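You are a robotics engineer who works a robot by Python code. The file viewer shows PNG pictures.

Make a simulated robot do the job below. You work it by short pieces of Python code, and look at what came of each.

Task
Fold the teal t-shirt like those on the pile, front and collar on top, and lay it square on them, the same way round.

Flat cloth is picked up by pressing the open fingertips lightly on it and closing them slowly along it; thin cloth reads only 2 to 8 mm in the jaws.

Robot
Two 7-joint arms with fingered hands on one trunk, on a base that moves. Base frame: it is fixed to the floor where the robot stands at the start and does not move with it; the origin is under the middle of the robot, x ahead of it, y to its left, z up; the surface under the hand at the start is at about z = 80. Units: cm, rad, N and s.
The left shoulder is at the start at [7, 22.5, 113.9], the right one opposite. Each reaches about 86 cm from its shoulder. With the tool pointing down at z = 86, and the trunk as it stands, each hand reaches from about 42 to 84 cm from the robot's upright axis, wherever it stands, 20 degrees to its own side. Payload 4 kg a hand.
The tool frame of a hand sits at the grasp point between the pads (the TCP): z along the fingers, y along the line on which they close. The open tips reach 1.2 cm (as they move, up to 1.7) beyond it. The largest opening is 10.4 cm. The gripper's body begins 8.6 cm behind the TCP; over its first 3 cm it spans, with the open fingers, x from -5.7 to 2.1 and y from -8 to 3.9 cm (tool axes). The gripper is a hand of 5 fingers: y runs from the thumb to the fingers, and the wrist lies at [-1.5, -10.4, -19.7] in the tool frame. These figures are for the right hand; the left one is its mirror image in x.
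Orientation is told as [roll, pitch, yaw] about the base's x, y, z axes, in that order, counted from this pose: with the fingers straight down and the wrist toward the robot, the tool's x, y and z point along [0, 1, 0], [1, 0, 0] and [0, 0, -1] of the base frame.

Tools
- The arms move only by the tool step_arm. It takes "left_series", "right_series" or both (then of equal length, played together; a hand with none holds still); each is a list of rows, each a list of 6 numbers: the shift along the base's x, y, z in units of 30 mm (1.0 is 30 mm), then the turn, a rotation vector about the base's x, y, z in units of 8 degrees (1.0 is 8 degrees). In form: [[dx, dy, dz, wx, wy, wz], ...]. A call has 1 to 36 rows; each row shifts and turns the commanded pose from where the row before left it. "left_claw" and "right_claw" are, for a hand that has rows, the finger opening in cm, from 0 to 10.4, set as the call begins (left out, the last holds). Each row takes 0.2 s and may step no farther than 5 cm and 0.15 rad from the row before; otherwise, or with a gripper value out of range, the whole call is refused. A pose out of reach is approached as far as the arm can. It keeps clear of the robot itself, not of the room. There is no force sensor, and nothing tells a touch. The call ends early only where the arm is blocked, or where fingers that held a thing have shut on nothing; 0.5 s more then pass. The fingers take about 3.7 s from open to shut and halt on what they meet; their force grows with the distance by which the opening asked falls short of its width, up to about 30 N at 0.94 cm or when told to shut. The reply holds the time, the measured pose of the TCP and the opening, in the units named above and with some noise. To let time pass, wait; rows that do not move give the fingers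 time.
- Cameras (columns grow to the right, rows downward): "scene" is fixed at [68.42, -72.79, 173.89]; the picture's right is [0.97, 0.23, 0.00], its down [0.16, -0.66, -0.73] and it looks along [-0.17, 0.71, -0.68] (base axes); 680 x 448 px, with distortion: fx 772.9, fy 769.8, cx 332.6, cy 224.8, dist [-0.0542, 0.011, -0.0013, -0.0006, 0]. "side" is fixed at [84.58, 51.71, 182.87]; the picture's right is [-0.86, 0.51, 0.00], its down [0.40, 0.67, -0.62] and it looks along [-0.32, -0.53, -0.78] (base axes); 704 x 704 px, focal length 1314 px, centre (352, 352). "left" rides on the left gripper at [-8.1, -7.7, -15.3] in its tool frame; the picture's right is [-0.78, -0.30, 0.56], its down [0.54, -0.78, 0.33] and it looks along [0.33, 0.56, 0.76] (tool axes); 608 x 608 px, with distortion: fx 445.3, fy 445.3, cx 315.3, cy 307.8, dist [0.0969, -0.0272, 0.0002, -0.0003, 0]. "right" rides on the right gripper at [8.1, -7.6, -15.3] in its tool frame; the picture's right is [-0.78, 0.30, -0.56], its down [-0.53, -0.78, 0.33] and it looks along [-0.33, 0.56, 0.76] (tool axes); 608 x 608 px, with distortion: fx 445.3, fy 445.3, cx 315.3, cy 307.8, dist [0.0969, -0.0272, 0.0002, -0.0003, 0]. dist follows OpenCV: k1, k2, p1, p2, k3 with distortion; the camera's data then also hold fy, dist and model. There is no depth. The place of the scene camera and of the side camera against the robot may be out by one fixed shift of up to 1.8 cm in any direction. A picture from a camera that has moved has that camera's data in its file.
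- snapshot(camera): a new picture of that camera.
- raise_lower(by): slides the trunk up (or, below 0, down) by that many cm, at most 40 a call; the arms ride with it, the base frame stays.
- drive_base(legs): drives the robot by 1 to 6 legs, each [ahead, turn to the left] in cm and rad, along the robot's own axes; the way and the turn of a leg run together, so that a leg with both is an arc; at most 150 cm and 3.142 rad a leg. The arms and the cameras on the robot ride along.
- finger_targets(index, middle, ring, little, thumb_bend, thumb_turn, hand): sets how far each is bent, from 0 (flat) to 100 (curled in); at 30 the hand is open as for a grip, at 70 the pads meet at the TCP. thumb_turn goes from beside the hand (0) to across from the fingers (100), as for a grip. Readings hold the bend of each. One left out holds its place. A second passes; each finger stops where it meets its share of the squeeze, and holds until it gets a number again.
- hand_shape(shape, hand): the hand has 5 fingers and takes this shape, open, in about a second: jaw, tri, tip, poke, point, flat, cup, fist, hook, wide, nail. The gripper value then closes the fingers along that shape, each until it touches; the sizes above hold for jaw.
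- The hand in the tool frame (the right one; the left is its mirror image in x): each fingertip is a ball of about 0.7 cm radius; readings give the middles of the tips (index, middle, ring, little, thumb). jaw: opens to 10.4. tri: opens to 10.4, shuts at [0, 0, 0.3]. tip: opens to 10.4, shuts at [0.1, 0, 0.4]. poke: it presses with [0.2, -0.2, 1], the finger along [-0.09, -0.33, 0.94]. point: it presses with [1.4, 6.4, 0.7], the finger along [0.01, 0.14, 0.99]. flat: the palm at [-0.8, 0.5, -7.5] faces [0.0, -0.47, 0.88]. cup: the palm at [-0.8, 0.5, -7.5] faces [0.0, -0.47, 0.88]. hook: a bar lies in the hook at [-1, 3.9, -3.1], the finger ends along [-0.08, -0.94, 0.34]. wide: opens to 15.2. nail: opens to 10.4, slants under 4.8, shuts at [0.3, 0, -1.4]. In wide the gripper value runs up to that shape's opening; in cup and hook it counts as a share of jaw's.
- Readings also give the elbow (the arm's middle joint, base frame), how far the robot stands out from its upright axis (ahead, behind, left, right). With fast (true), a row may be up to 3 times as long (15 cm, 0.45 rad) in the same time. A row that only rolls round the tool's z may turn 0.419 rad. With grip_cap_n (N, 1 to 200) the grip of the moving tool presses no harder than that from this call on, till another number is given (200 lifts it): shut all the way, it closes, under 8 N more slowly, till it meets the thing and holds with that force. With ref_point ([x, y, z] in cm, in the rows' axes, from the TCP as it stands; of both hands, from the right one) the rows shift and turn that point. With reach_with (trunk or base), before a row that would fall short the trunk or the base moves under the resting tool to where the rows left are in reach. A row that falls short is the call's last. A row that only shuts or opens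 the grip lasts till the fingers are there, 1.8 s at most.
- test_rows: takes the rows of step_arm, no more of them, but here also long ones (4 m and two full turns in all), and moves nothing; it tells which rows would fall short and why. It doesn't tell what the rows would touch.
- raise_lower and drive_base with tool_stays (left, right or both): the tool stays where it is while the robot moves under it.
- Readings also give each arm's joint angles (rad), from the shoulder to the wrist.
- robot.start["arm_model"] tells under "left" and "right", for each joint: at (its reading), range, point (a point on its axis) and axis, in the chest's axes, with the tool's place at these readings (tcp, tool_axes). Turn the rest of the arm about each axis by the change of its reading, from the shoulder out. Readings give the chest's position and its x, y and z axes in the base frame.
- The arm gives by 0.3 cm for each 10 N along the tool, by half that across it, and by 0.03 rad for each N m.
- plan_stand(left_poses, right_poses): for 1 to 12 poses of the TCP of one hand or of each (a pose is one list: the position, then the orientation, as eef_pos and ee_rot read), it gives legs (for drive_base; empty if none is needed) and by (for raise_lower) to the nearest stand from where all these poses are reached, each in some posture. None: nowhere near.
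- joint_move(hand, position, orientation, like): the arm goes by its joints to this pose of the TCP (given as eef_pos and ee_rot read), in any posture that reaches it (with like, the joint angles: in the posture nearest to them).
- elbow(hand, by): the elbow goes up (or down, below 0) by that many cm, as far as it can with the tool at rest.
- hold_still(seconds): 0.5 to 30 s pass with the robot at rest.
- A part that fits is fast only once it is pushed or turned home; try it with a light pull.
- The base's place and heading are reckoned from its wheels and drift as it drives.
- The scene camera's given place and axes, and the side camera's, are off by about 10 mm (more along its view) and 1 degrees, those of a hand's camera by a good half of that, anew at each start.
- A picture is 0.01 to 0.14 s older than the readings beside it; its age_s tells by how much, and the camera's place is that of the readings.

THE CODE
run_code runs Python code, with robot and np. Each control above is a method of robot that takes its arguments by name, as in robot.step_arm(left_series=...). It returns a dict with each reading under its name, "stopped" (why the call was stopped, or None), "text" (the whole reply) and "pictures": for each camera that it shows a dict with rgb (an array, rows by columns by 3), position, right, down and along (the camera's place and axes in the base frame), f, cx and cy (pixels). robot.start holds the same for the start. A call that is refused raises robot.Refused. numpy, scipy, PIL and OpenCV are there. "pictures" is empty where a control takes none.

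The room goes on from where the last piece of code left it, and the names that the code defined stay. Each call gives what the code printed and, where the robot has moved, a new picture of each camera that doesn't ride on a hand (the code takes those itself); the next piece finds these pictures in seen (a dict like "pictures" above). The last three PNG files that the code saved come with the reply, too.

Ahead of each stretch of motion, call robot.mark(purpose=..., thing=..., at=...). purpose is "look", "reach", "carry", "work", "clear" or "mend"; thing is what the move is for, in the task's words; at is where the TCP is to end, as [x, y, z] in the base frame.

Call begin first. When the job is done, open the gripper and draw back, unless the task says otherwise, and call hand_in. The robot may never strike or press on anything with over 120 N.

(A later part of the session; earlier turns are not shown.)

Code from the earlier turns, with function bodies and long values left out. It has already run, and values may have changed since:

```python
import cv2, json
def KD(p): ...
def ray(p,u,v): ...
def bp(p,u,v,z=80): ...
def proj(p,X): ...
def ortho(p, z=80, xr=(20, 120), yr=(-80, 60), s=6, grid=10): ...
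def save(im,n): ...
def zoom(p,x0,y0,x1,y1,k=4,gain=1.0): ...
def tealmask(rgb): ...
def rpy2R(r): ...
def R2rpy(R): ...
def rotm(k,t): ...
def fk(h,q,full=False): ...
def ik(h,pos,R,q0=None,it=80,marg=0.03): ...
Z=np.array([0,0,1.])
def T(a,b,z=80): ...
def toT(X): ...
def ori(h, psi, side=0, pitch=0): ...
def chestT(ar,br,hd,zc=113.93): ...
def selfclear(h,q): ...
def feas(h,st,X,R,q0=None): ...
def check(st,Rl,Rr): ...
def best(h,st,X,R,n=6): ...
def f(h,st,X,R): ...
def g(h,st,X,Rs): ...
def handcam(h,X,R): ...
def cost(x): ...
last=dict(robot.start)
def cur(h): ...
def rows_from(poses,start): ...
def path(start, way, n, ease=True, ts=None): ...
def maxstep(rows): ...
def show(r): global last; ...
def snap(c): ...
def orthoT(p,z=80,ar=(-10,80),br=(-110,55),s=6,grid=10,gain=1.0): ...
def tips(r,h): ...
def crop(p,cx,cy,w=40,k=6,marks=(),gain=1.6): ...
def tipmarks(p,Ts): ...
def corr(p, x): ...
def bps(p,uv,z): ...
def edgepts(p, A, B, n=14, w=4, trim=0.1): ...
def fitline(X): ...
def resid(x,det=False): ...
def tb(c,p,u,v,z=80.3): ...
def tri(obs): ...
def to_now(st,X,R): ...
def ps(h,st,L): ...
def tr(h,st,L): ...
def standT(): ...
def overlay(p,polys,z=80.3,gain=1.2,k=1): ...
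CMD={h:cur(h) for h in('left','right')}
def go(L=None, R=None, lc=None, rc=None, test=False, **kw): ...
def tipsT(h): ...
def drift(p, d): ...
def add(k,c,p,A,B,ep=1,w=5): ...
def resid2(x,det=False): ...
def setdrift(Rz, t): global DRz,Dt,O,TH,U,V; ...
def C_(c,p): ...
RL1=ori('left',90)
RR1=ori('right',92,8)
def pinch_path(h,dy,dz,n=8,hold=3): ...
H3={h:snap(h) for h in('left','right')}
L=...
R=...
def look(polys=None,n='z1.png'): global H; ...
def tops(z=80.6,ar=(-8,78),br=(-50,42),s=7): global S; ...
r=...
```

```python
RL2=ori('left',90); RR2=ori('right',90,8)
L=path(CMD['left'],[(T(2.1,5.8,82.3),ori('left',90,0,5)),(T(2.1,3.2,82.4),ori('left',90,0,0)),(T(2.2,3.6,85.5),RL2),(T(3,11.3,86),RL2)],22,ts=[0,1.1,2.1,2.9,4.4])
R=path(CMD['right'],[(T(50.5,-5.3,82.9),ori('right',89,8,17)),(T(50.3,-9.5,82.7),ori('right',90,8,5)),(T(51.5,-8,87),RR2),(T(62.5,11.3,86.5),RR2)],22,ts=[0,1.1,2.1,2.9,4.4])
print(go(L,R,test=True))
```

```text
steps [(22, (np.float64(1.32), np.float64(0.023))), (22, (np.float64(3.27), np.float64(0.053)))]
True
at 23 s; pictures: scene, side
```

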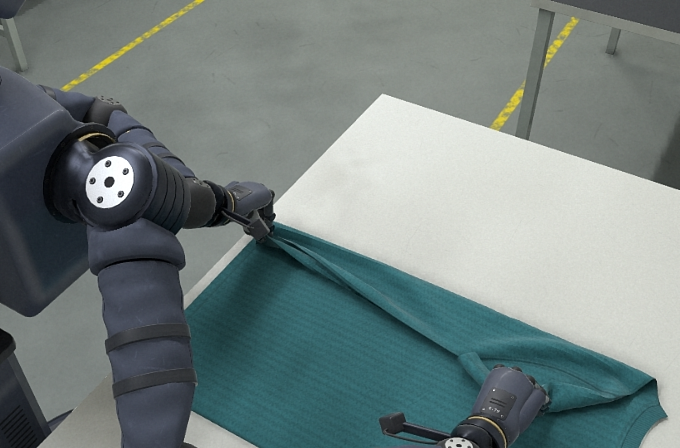

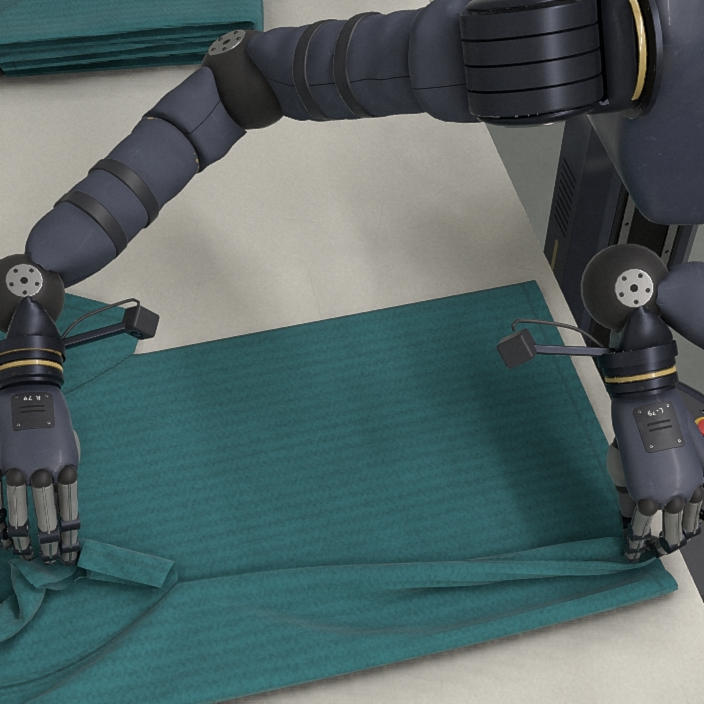

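```python
robot.mark(purpose='clear',thing="the t-shirt's folded-in left side",at=T(51,-9,87).tolist())
L=path(CMD['left'],[(T(2.1,5.8,82.3),ori('left',90,0,5)),(T(2.1,3.2,82.4),ori('left',90,0,0)),(T(2.2,3.3,86),RL2)],15,ts=[0,1.3,2.2,3.0])
R=path(CMD['right'],[(T(50.5,-5.3,82.9),ori('right',89,8,17)),(T(50.3,-9.5,82.7),ori('right',90,8,5)),(T(51,-9.5,87.5),RR2)],15,ts=[0,1.3,2.2,3.0])
r=go(L,R,3.6,3.6); look(); tops()
```

```text
steps [(15, (np.float64(0.95), np.float64(0.024))), (15, (np.float64(1.53), np.float64(0.058)))]
stopped None clock 27.2 base [6.31, -14.6, 1.293] chest z 113.88
left T [ 2.23  3.48 85.91] rot [-0.002, 0.002, 1.286] gap 3.69 elbow [6.9, 21.4, 101.8]
right T [50.94 -9.28 87.43] rot [-0.141, -0.004, 1.286] gap 3.67 elbow [47.2, -42.6, 115.5]
left meas-cmd [ 0.03  0.18 -0.09] bend [56.0, 56.0, 56.0, 56.0, 56.0, 100.0]
right meas-cmd [-0.06  0.22 -0.07] bend [56.0, 56.0, 56.0, 56.0, 55.0, 100.0]
at 27 s; pictures: scene, side, z1.png, top.png
```

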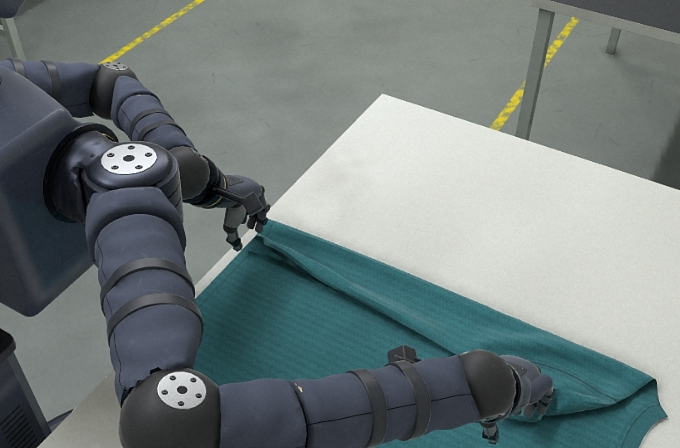

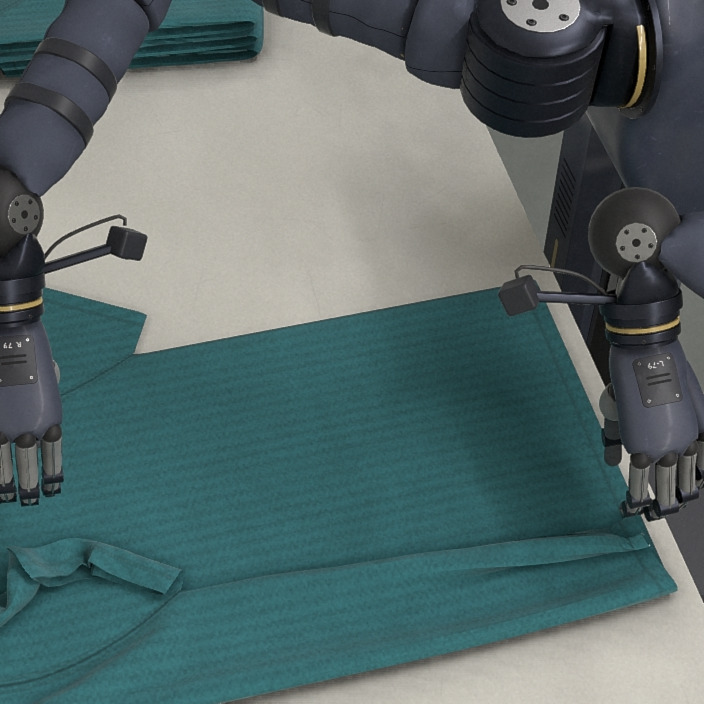

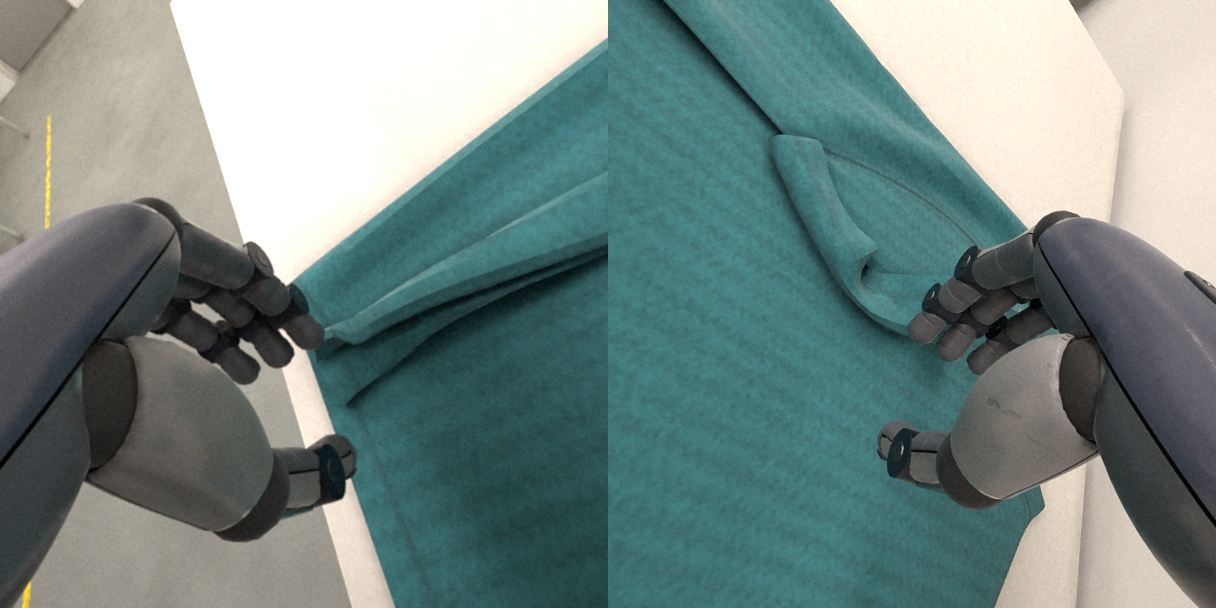

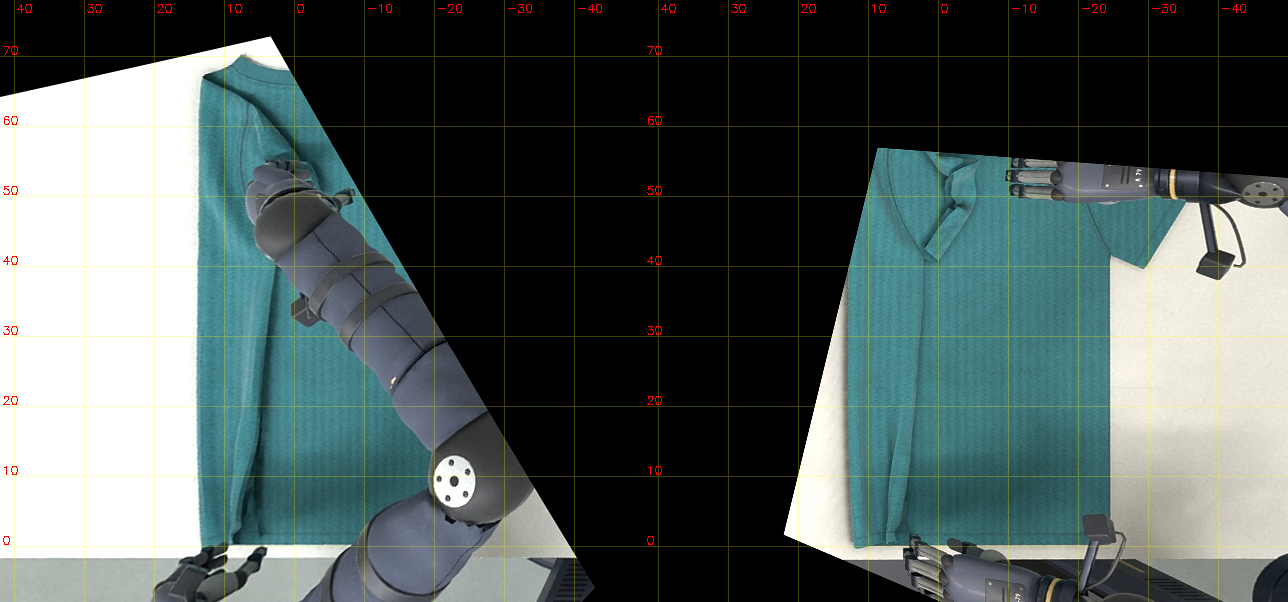

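```python
def edge_b(c,p,a,z,b0=22,b1=0):
    bs=np.arange(b0,b1,-0.05 if b1<b0 else 0.05); uv=proj(C_(c,p),[T(a,b,z) for b in bs]).astype(np.float32)
    f_=cv2.GaussianBlur(p['rgb'].astype(np.float32),(0,0),0.7); sc=(f_[...,1]-f_[...,0])/(f_.sum(2)+20)
    v=cv2.remap(sc,uv[:,0][None],uv[:,1][None],cv2.INTER_LINEAR)[0]
    i=np.where(v>0.09)[0]
    return round(bs[i[0]],2) if len(i) else None
for a in (1,3,6,12,20,30,40,50,58,62,65):
    print(a,[(c,[edge_b(c,p,a,z) for z in (80.4,81.0)]) for c,p in (('scene',S['scene']),('side',S['side']),('left',H['left']),('right',H['right']))])
```

```text
1 [('scene', [np.float64(13.3), np.float64(12.75)]), ('side', [np.float64(11.95), np.float64(12.2)]), ('left', [np.float64(13.3), np.float64(12.75)]), ('right', [None, None])]
3 [('scene', [np.float64(13.45), np.float64(12.9)]), ('side', [np.float64(12.1), np.float64(12.35)]), ('left', [np.float64(13.45), np.float64(12.95)]), ('right', [None, None])]
6 [('scene', [np.float64(13.55), np.float64(13.0)]), ('side', [np.float64(12.3), np.float64(12.55)]), ('left', [np.float64(13.65), np.float64(13.1)]), ('right', [None, None])]
12 [('scene', [np.float64(13.75), np.float64(13.2)]), ('side', [np.float64(12.55), np.float64(12.85)]), ('left', [np.float64(13.9), np.float64(13.35)]), ('right', [None, None])]
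20 [('scene', [np.float64(13.85), np.float64(13.35)]), ('side', [np.float64(12.75), np.float64(13.0)]), ('left', [None, None]), ('right', [None, None])]
30 [('scene', [np.float64(13.8), np.float64(13.3)]), ('side', [np.float64(12.7), np.float64(13.0)]), ('left', [None, None]), ('right', [None, None])]
40 [('scene', [np.float64(13.8), np.float64(13.25)]), ('side', [np.float64(12.6), np.float64(12.85)]), ('left', [None, None]), ('right', [np.float64(14.55), np.float64(13.65)])]
50 [('scene', [np.float64(13.6), np.float64(13.1)]), ('side', [np.float64(10.2), np.float64(10.45)]), ('left', [None, None]), ('right', [np.float64(14.3), np.float64(13.45)])]
58 [('scene', [np.float64(13.6), np.float64(13.1)]), ('side', [None, None]), ('left', [None, None]), ('right', [np.float64(14.4), np.float64(13.5)])]
62 [('scene', [np.float64(13.55), np.float64(13.05)]), ('side', [None, None]), ('left', [None, None]), ('right', [np.float64(4.6), np.float64(4.85)])]
65 [('scene', [np.float64(13.35), np.float64(12.85)]), ('side', [None, None]), ('left', [None, None]), ('right', [None, np.float64(7.9)])]
at 27 s; pictures: none, as the robot has not moved
```

```python
RL2=ori('left',90,0,-4); RR2=ori('right',90,6,-3)
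L=path(CMD['left'],[(T(3.0,9.5,85.8),RL2),(T(3.2,10.8,83.8),RL2),(T(3.2,10.8,81.22),RL2)],15,ts=[0,2,2.7,3.6])
R=path(CMD['right'],[(T(61,8.5,86.5),RR2),(T(62.5,11.05,84),RR2),(T(62.5,11.05,81.28),RR2)],15,ts=[0,2,2.7,3.6])
if go(L,R,test=True):
    robot.mark(purpose='reach',thing="the t-shirt's folded left edge, at hem and shoulder",at=T(62.5,11,81.3).tolist())
    r=go(L,R)
    for h in('left','right'): print(tipsT(h))
    H={h:snap(h) for h in('left','right')}
    save(np.hstack([zoom(H['left'],150,200,450,560,2,1.3),zoom(H['right'],170,200,470,560,2,1.3)]),'z1.png')
```

```text
steps [(15, (np.float64(1.17), np.float64(0.011))), (15, (np.float64(2.9), np.float64(0.009)))]
steps [(15, (np.float64(1.17), np.float64(0.011))), (15, (np.float64(2.9), np.float64(0.009)))]
stopped None clock 30.6 base [6.31, -14.6, 1.293] chest z 113.97
left T [ 3.3  10.99 81.39] rot [-0.007, 0.07, 1.283] gap 3.72 elbow [4.9, 22.5, 101.0]
right T [62.46 11.24 81.42] rot [-0.106, 0.049, 1.281] gap 3.69 elbow [62.7, -19.1, 112.2]
left meas-cmd [0.1  0.19 0.17] bend [56.0, 56.0, 56.0, 56.0, 55.0, 100.0]
right meas-cmd [-0.04  0.19  0.14] bend [56.0, 56.0, 56.0, 56.0, 55.0, 100.0]
[[ 3.92 13.49 80.88]
 [ 2.17 13.5  80.8 ]
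 [ 0.51 13.48 81.26]
 [-0.99 13.88 82.36]
 [ 3.25  8.36 81.24]]
[[61.93 13.74 80.82]
 [63.62 13.86 80.97]
 [65.14 13.86 81.6 ]
 [66.56 14.13 82.93]
 [62.5   8.62 81.28]]
at 31 s; pictures: scene, side, z1.png
```

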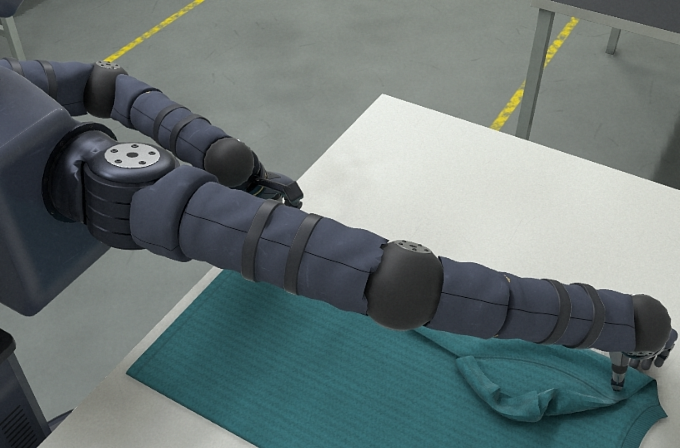

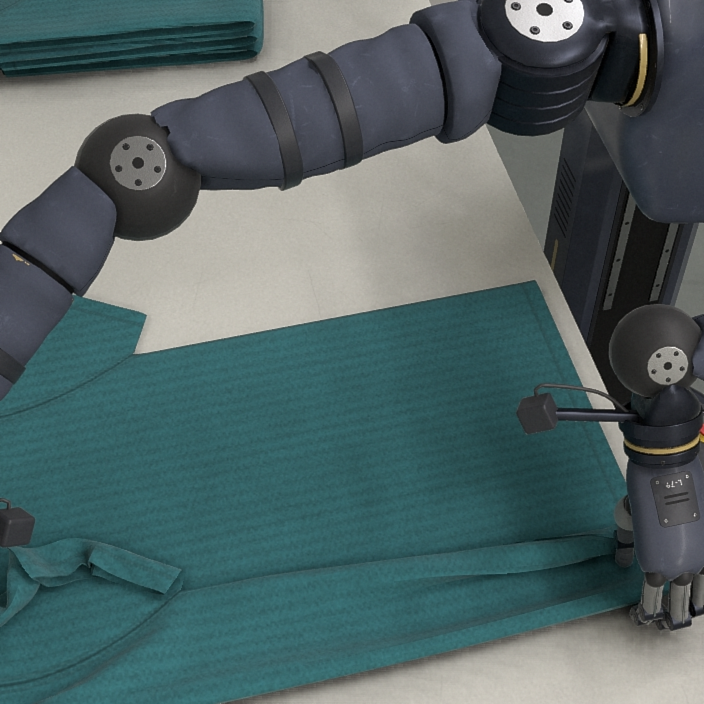

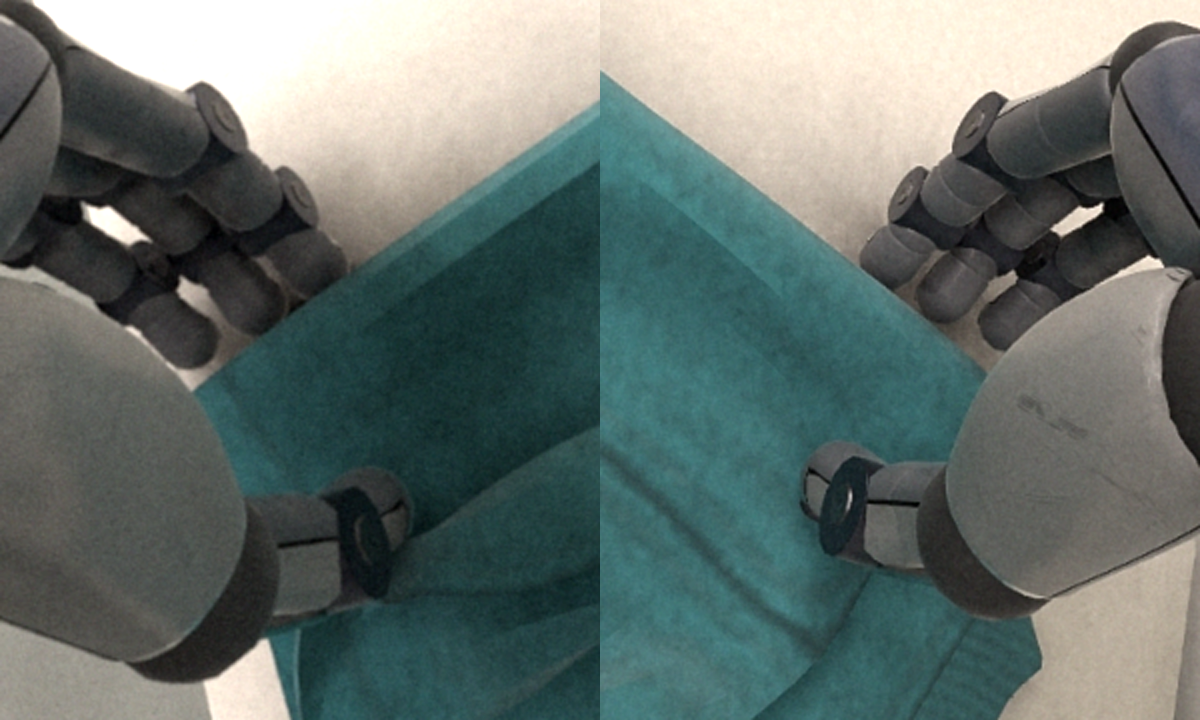

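```python
r=go(pinch_path('left',-1.6,0.0,7,2),pinch_path('right',-1.6,-0.03,7,2),0,0)
for h in('left','right'): print(r[h+'_fingertips'],'\n',tipsT(h))
H={h:snap(h) for h in('left','right')}
save(np.hstack([zoom(H['left'],150,200,450,560,2,1.4),zoom(H['right'],170,200,470,560,2,1.4)]),'z1.png')
```

```text
steps [(9, (np.float64(0.23), np.float64(0.0))), (9, (np.float64(0.23), np.float64(0.0)))]
stopped None clock 33.0 base [6.31, -14.6, 1.293] chest z 113.96
left T [ 3.27  9.4  81.46] rot [-0.007, 0.073, 1.283] gap 0.0 elbow [5.1, 22.2, 100.6]
right T [62.37  9.68 81.48] rot [-0.108, 0.049, 1.281] gap 0.0 elbow [62.4, -20.7, 112.6]
left meas-cmd [0.07 0.2  0.24] bend [69.0, 70.0, 72.0, 72.0, 70.0, 100.0]
right meas-cmd [-0.12  0.23  0.23] bend [69.0, 70.0, 72.0, 72.0, 69.0, 100.0]
[[-1.01, 0.13, 0.37], [1.13, 0.58, 0.41], [2.8, 0.07, 0.11], [4.27, 0.13, -1.22], [-0.03, -1.3, 0.41]] 
 [[ 4.29  9.5  81.09]
 [ 2.15  9.95 81.  ]
 [ 0.47  9.46 81.33]
 [-1.01  9.62 82.64]
 [ 3.3   8.07 81.15]]
[[0.57, 0.5, 0.53], [-0.81, 0.48, 0.44], [-2.72, -0.01, -0.03], [-4.34, 0.21, -1.15], [-0.06, -1.12, 0.34]] 
 [[61.87 10.15 80.87]
 [63.23 10.14 81.11]
 [65.08  9.68 81.8 ]
 [66.57  9.96 83.08]
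 [62.47  8.55 81.2 ]]
at 34 s; pictures: scene, side, z1.png
```

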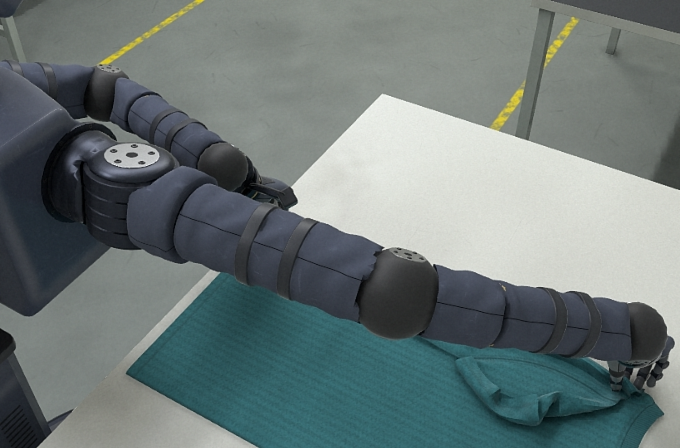

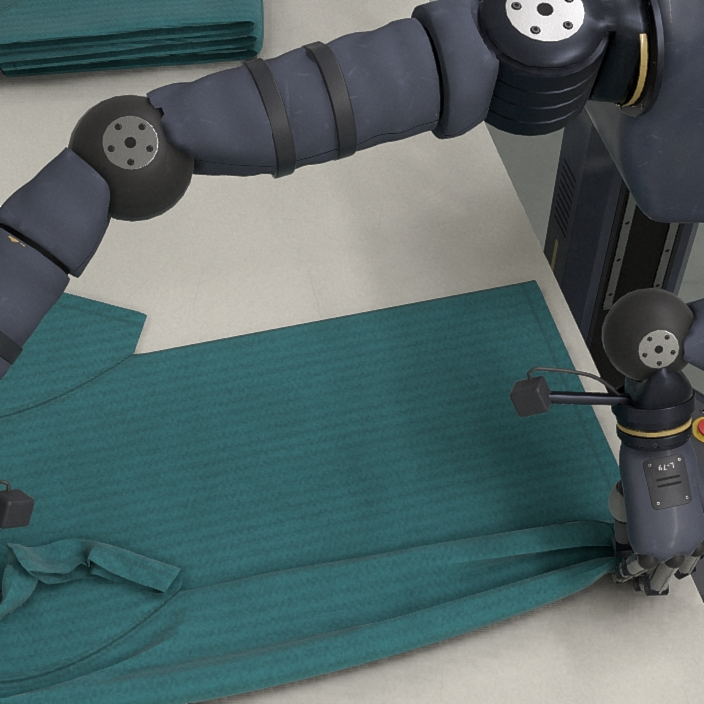

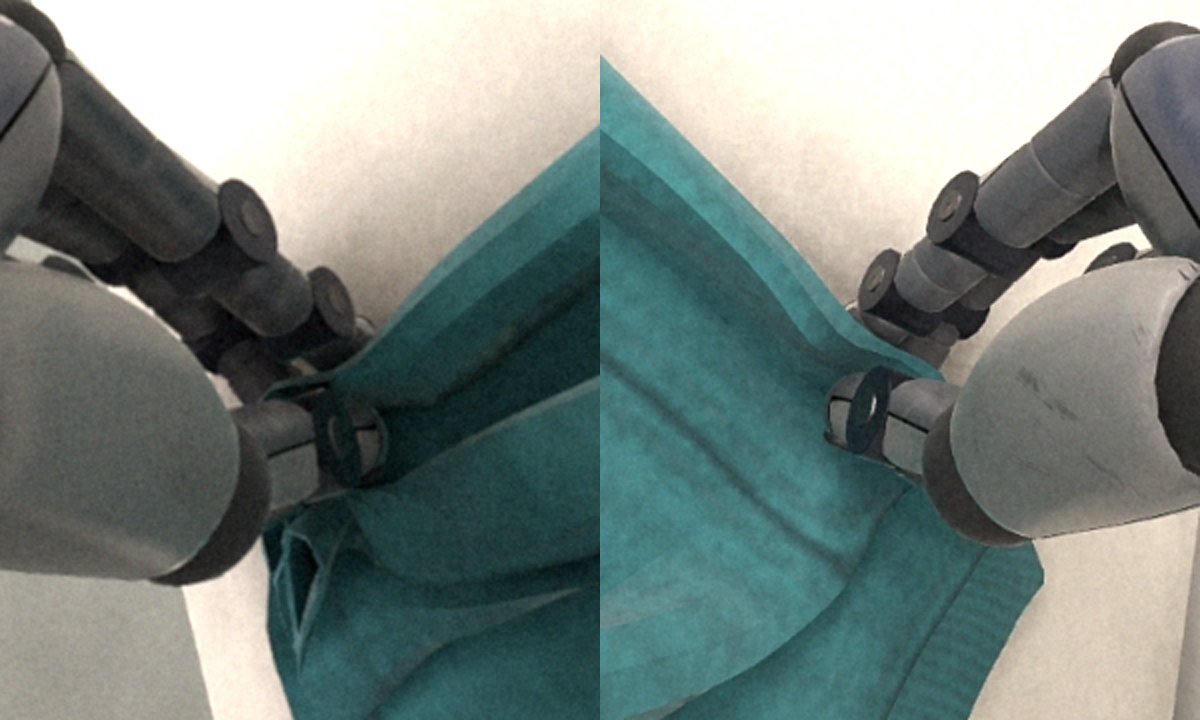

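```python
robot.mark(purpose='work',thing="turn the t-shirt's body over onto its right side and sleeve",at=T(62.5,-37,83).tolist())
L=path(CMD['left'],[(T(3.1,8.3,83.3),ori('left',90,0,-2)),(T(2.9,3.0,89.5),ori('left',90,0,0))],8)
R=path(CMD['right'],[(T(62.6,8.5,83.3),ori('right',90,8,0)),(T(62.8,3.2,89.5),ori('right',90,16,14))],8)
if go(L,R,test=True):
    r=go(L,R); look()
    # reach check for the next parts from a stand 22 cm farther back
    def tr2(h,back,poses):
        b=last['robot x, y, heading']; hd=np.array([np.cos(b[2]),np.sin(b[2]),0])
        P_=[(X+back*hd,R_) for X,R_ in poses]
        t=robot.test_rows(**{h+'_series':rows_from(P_,CMD[h])})['text']; return t.split('\n'+h+' fingertips')[0][:400]
    for back in (21,23):
        print(back,tr2('left',back,[CMD['left'],(T(2.9,-14,103.5),ori('left',90)),(T(2.9,-18.5,99.5),ori('left',90))]))
        print(back,tr2('right',back,[CMD['right'],(T(62.8,-14,103.5),ori('right',90,16,18)),(T(62.8,-18.5,99.5),ori('right',90,16,20))]))
```

```text
steps [(8, (np.float64(1.62), np.float64(0.019))), (8, (np.float64(1.63), np.float64(0.054)))]
left hand would fall short: row 7, 8 (row 7: the arm would meet the robot's body; short by 0.9 cm and 0.0 rad; no clear posture reaches the last pose from here; it does with the base -10.0 cm ahead and 0.0 to the left; it does with the tool turned by [-0.244, 0.07, 0.0] rad about the base axes; with reach_with the robot looks for a place from which the rows are in reach)
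left fingertips at the last pose, as now bent (base frame): [[34.8, 9.2, 89.0], [33.1, 9.8, 89.1], [31.3, 9.7, 89.4], [30.0, 10.4, 90.7], [33.7, 8.0, 89.1]]
right fingertips at the last pose, as now bent (base frame): [[91.1, -7.0, 88.9], [92.3, -7.4, 89.3], [93.9, -8.5, 90.2], [95.0, -8.9, 91.8], [91.2, -8.7, 88.9]]
at 34 s; pictures: scene, side
```

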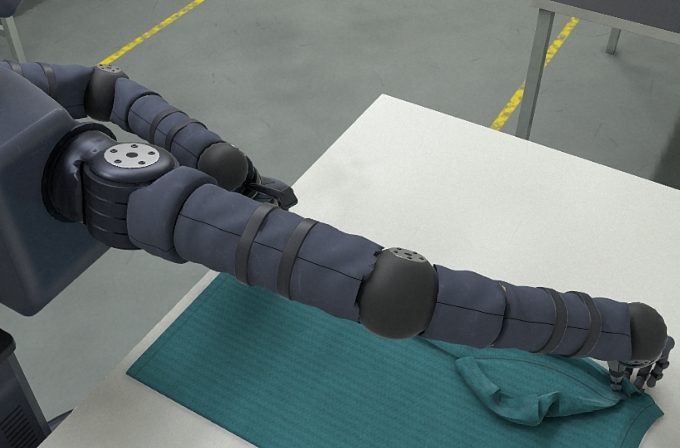

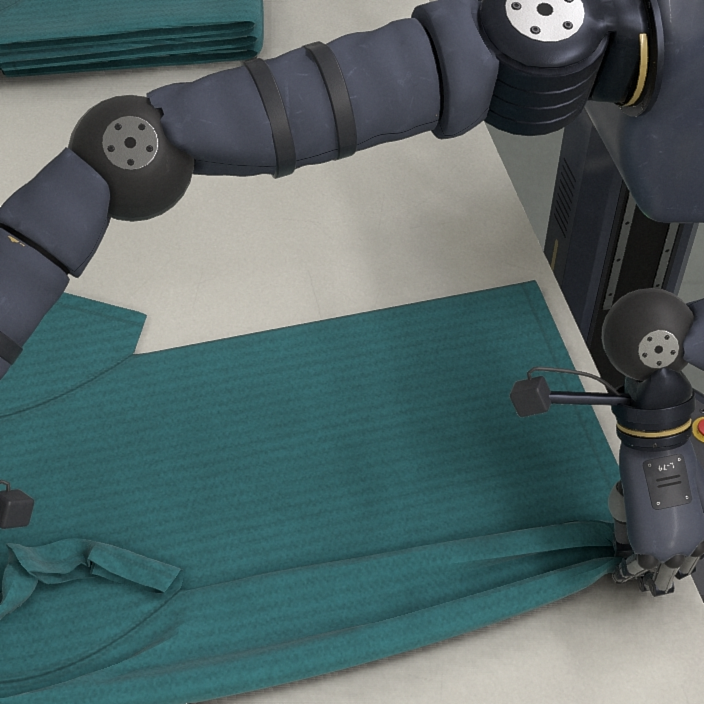

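```python
def tr2(h,back,poses):
    b=last['robot x, y, heading']; hd=np.array([np.cos(b[2]),np.sin(b[2]),0])
    P_=[(X+bk*hd,R_) for (X,R_),bk in zip(poses,back)]
    t=robot.test_rows(**{h+'_series':rows_from(P_,CMD[h])})['text']; return t.split('\n'+h+' fingertips')[0][:170]
for pit,bb in ((-8,3),(-12,2),(-15,0)):
    print(pit,bb,tr2('left',[0],[(T(2.9,bb,91),ori('left',90,0,pit))]))
for b1,b2 in ((21,44),(23,46),(24,44)):
    Lp=[(T(2.9,3,89.5),ori('left',90,0,-8))]*2+[(T(2.9,-14,103.5),ori('left',90,0,-8)),(T(2.9,-18,100),ori('left',90,0,-8)),(T(2.9,-18,100),ori('left',90,0,-8)),(T(2.9,-28,91),ori('left',90,0,8)),(T(2.9,-37,82.6),ori('left',90,0,14))]
    Rp=[(T(62.8,3,89.5),ori('right',90,18,16))]*2+[(T(62.8,-14,103.5),ori('right',90,18,20)),(T(62.8,-18,100),ori('right',90,18,22)),(T(62.8,-18,100),ori('right',90,18,22)),(T(62.8,-28,91),ori('right',90,14,28)),(T(62.8,-37,83),ori('right',90,10,33))]
    bk=[0,b1,b1,b1,b2,b2,b2]
    print(b1,b2,tr2('left',bk,Lp),'|',tr2('right',bk,Rp))
```

```text
-8 3 every row is in reach
-12 2 every row is in reach
-15 0 every row is in reach
21 44 left hand would fall short: row 7 (row 7: the arm would meet the robot's body; short by 0.9 cm and 0.0 rad; no clear posture reaches the last pose from here; it does with | every row is in reach
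23 46 every row is in reach | every row is in reach
24 44 left hand would fall short: row 7 (row 7: the arm would meet the robot's body; short by 0.9 cm and 0.0 rad; no clear posture reaches the last pose from here; it does with | every row is in reach
at 34 s; pictures: scene, side
```

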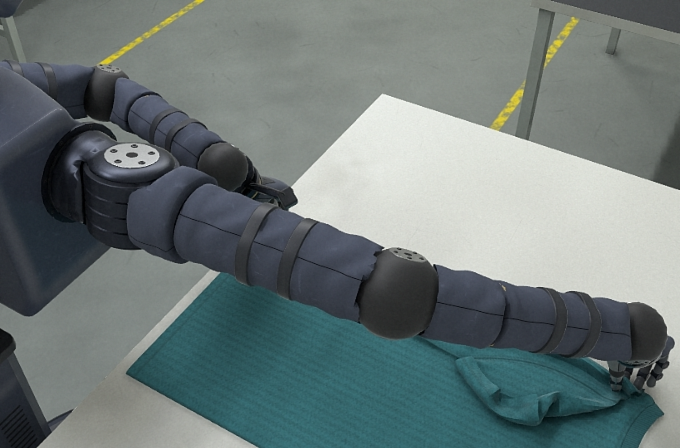

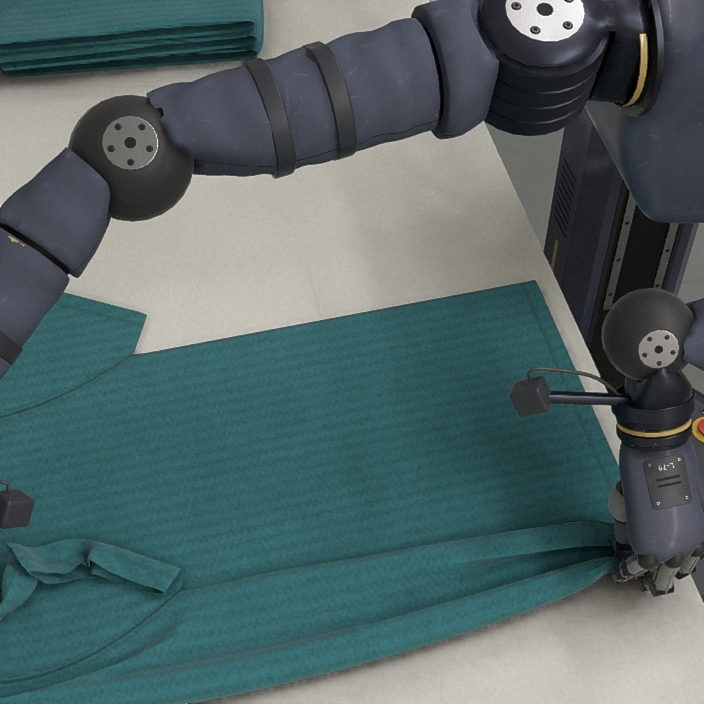

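```python
L=path(CMD['left'],[(T(3.1,8.3,83.3),ori('left',90,0,-5)),(T(2.9,1.5,91),ori('left',90,0,-13))],9)
R=path(CMD['right'],[(T(62.6,8.5,83.3),ori('right',90,8,0)),(T(62.8,1.6,91),ori('right',90,18,16))],9)
if go(L,R,test=True):
    r=go(L,R); look()
```

```text
steps [(9, (np.float64(1.74), np.float64(0.024))), (9, (np.float64(1.75), np.float64(0.055)))]
steps [(9, (np.float64(1.74), np.float64(0.024))), (9, (np.float64(1.75), np.float64(0.055)))]
stopped None clock 36.0 base [6.31, -14.6, 1.293] chest z 113.83
left T [ 3.07  1.63 90.96] rot [-0.002, 0.227, 1.285] gap 0.0 elbow [7.8, 23.6, 111.7]
right T [62.74  1.69 90.96] rot [-0.326, -0.262, 1.374] gap 0.0 elbow [55.4, -35.6, 113.1]
left meas-cmd [ 0.17  0.13 -0.04] bend [68.0, 70.0, 72.0, 72.0, 70.0, 100.0]
right meas-cmd [-0.06  0.09 -0.04] bend [68.0, 70.0, 72.0, 72.0, 69.0, 100.0]
at 37 s; pictures: scene, side, z1.png
```

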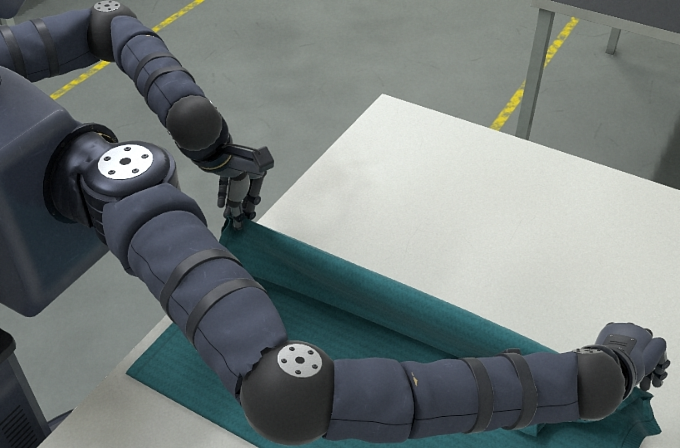

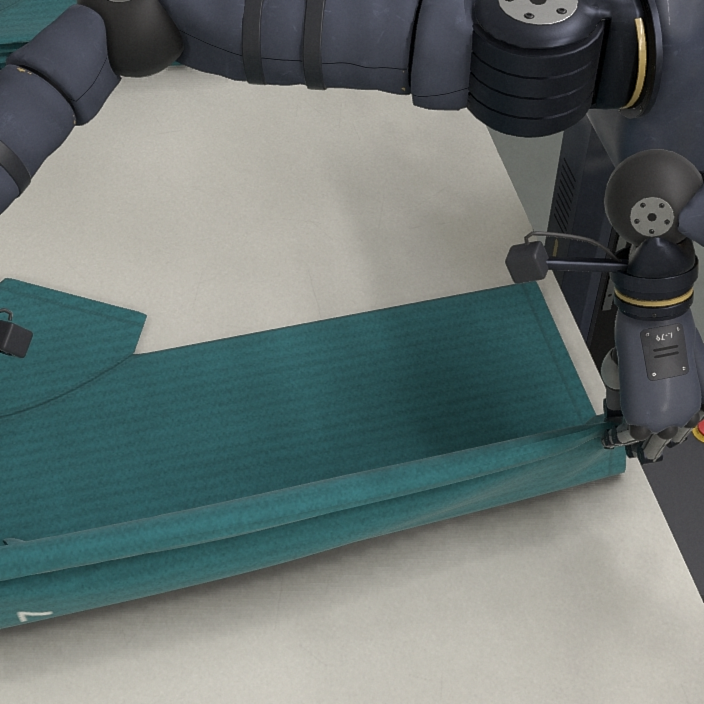

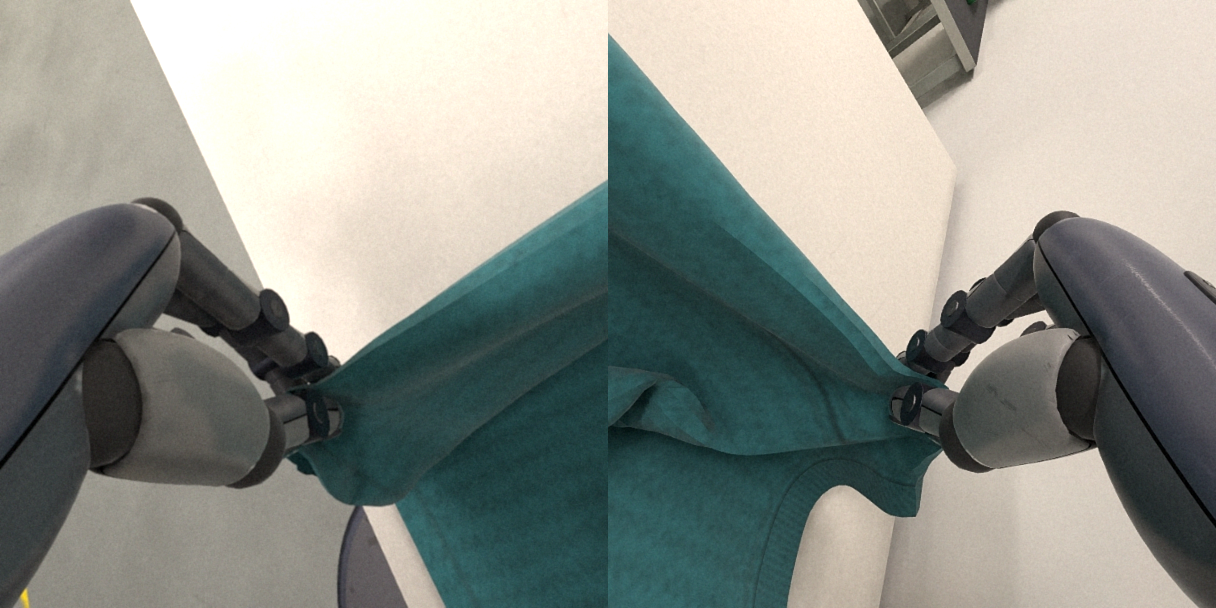

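```python
r=robot.drive_base(legs=[[-23.0,0.0]],tool_stays='both'); show(r); print(standT())
print(r['text'][:300])
```

```text
stopped None clock 42.0 base [0.04, -37.05, 1.29] chest z 113.9
left T [ 3.12  1.48 90.92] rot [0.0, 0.227, 1.283] gap 0.0 elbow [-0.5, 2.8, 112.4]
right T [62.82  1.41 90.94] rot [-0.325, -0.26, 1.372] gap 0.0 elbow [56.49, -38.3, 112.8]
[-16.59403062 -50.59667082  90.33618305]
clock: 42.0
left_eef_pos: [33.67, 7.33, 90.92]
left_ee_rot: [0.0, 0.227, 1.283]
left_finger_gap: 0.0
left_shape: jaw
left_bend: [68.0, 70.0, 72.0, 72.0, 70.0, 100.0]
left_fingertips: [[-0.7, 0.39, 0.56], [0.91, 0.48, 0.49], [2.84, -0.09, 0.04], [4.27, 0.13, -1.22], [0.03, -1.05, 0.35]]
left_joint an
at 42 s; pictures: scene, side
```

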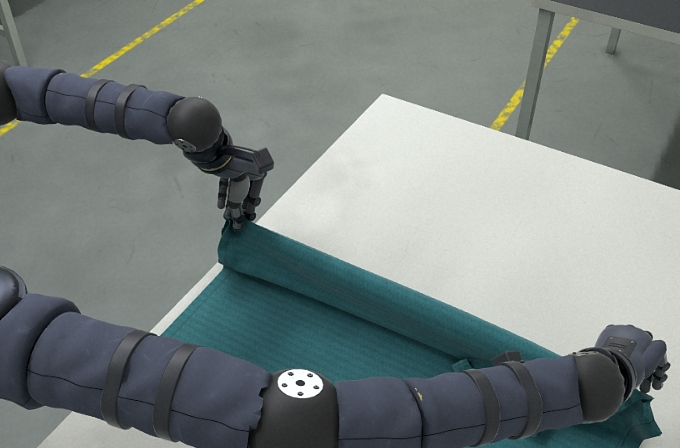

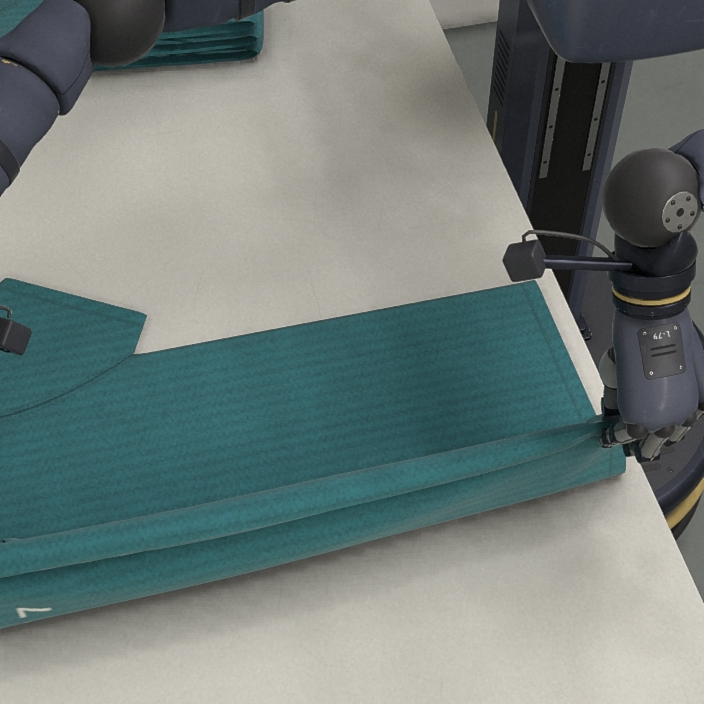

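```python
CMD={h:cur(h) for h in('left','right')}
L=path(CMD['left'],[(T(2.9,-11.5,104),ori('left',90,0,-12)),(T(2.9,-14.3,105.5),ori('left',90,0,-12)),(T(2.9,-17,103.6),ori('left',90,0,-12)),(T(2.9,-20.3,100.3),ori('left',90,0,-12))],18)
R=path(CMD['right'],[(T(62.9,-11.5,104),ori('right',90,18,19)),(T(62.9,-14.3,105.5),ori('right',90,18,20)),(T(62.9,-17,103.6),ori('right',90,18,21)),(T(62.9,-20.3,100.3),ori('right',90,18,22))],18)
if go(L,R,test=True):
    r=go(L,R); look(); tops()
    print(tr2('left',[23.5]*3,[CMD['left'],(T(2.9,-30,91),ori('left',90,0,6)),(T(2.9,-38.5,82.6),ori('left',90,0,12))]))
    print(tr2('right',[23.5]*3,[CMD['right'],(T(62.9,-30,91),ori('right',90,14,28)),(T(62.9,-38.5,83),ori('right',90,10,30))]))
```

```text
steps [(18, (np.float64(2.06), np.float64(0.002))), (18, (np.float64(2.06), np.float64(0.011)))]
steps [(18, (np.float64(2.06), np.float64(0.002))), (18, (np.float64(2.06), np.float64(0.011)))]
stopped None clock 46.5 base [0.04, -37.05, 1.29] chest z 113.89
left T [  2.94 -20.33 100.28] rot [0.004, 0.209, 1.286] gap 0.0 elbow [-0.3, -0.4, 126.5]
right T [ 62.92 -20.32 100.24] rot [-0.337, -0.365, 1.407] gap 0.0 elbow [48.7, -57.7, 109.5]
left meas-cmd [ 0.04 -0.03 -0.02] bend [68.0, 70.0, 72.0, 72.0, 70.0, 100.0]
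right meas-cmd [ 0.02 -0.02 -0.06] bend [68.0, 69.0, 72.0, 72.0, 69.0, 100.0]
every row is in reach
every row is in reach
at 47 s; pictures: scene, side, z1.png, top.png
```

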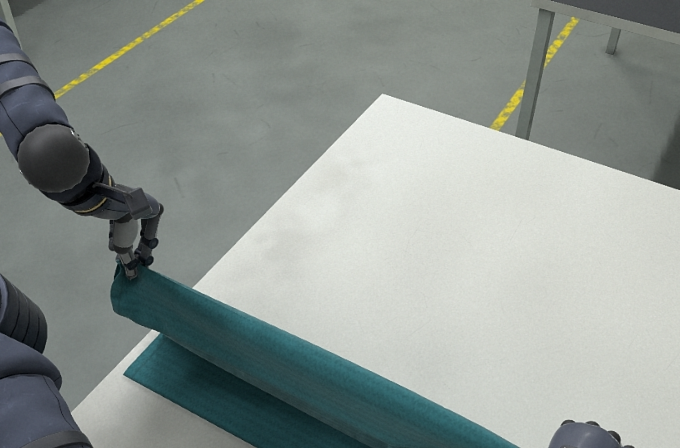

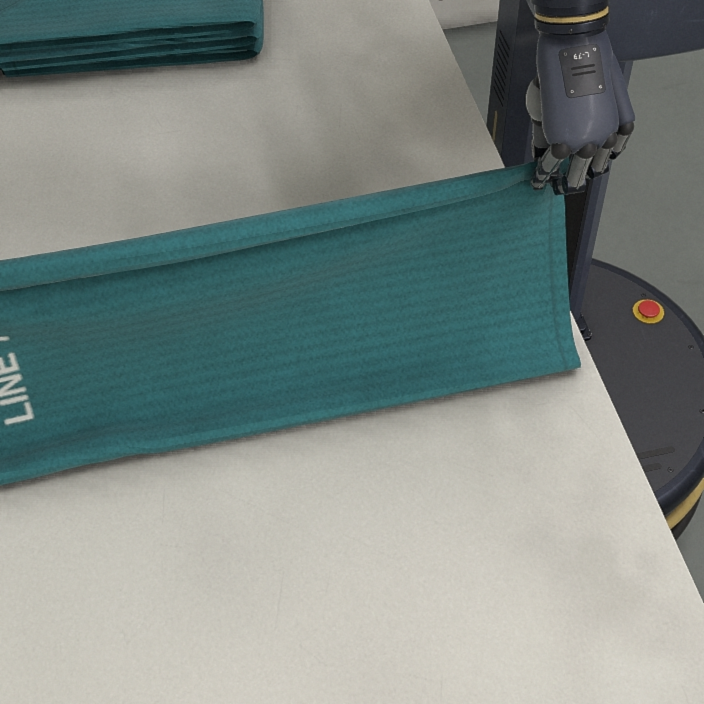

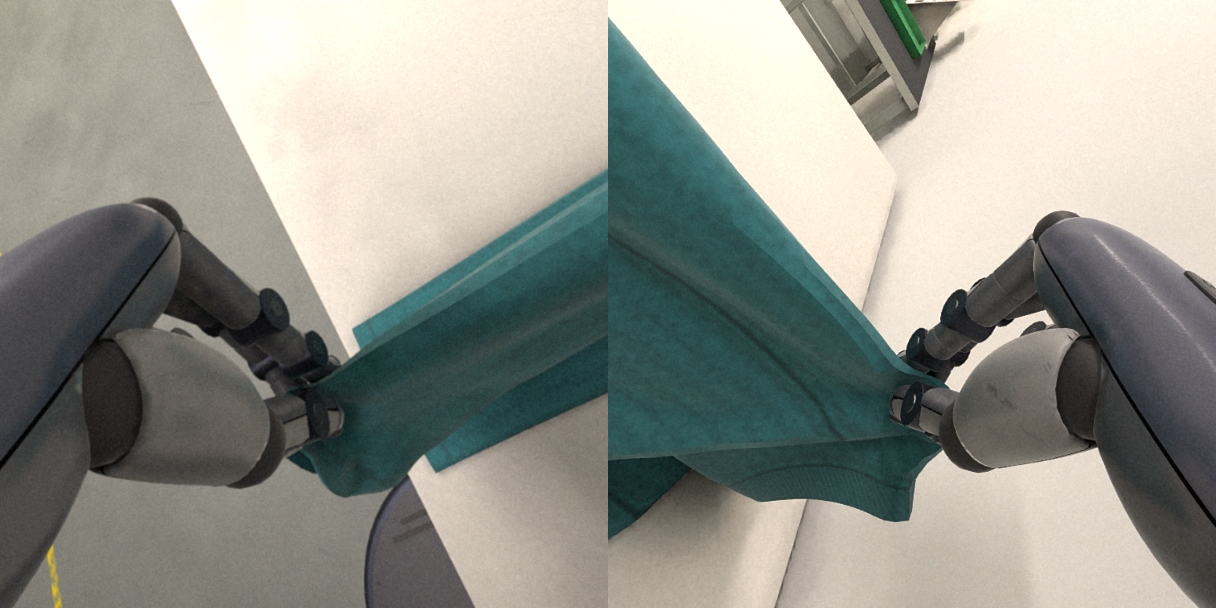

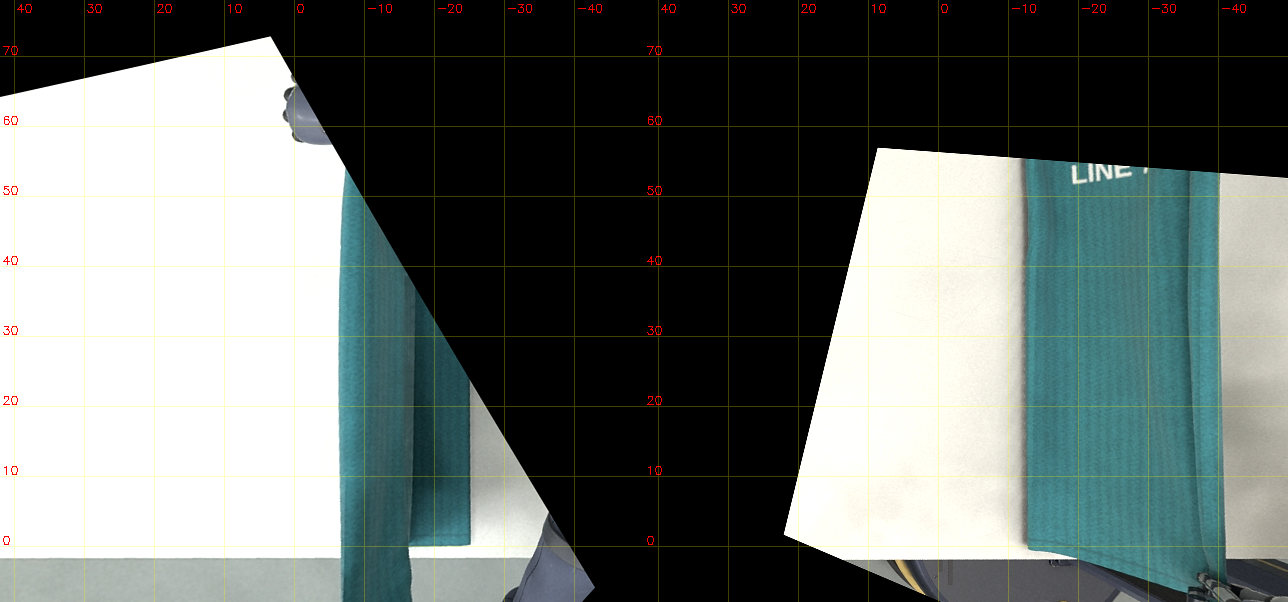

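```python
for pit in (45,60):
    print(pit,tr2('left',[23.5]*4,[CMD['left'],(T(2.9,-24.5,100),ori('left',90,0,pit)),(T(2.9,-32,92),ori('left',90,0,30)),(T(2.9,-39,82.6),ori('left',90,0,10))]))
    print(pit,tr2('right',[23.5]*4,[CMD['right'],(T(62.9,-24.5,100),ori('right',90,14,pit)),(T(62.9,-32,92),ori('right',90,12,45)),(T(62.9,-39,83),ori('right',90,10,35))]))
r=robot.drive_base(legs=[[-23.5,0.0]],tool_stays='both'); show(r); print(standT())
look(); tops()
```

```text
45 every row is in reach
45 every row is in reach
60 every row is in reach
60 every row is in reach
stopped None clock 52.7 base [-7.13, -59.62, 1.286] chest z 113.81
left T [  2.93 -20.36 100.22] rot [0.003, 0.211, 1.285] gap 0.0 elbow [-6.8, -21.2, 121.8]
right T [ 62.86 -20.42 100.2 ] rot [-0.337, -0.363, 1.405] gap 0.0 elbow [49.8, -61.2, 114.7]
[-17.08968838 -74.27299071  90.10699994]
at 55 s; pictures: scene, side, z1.png, top.png
```

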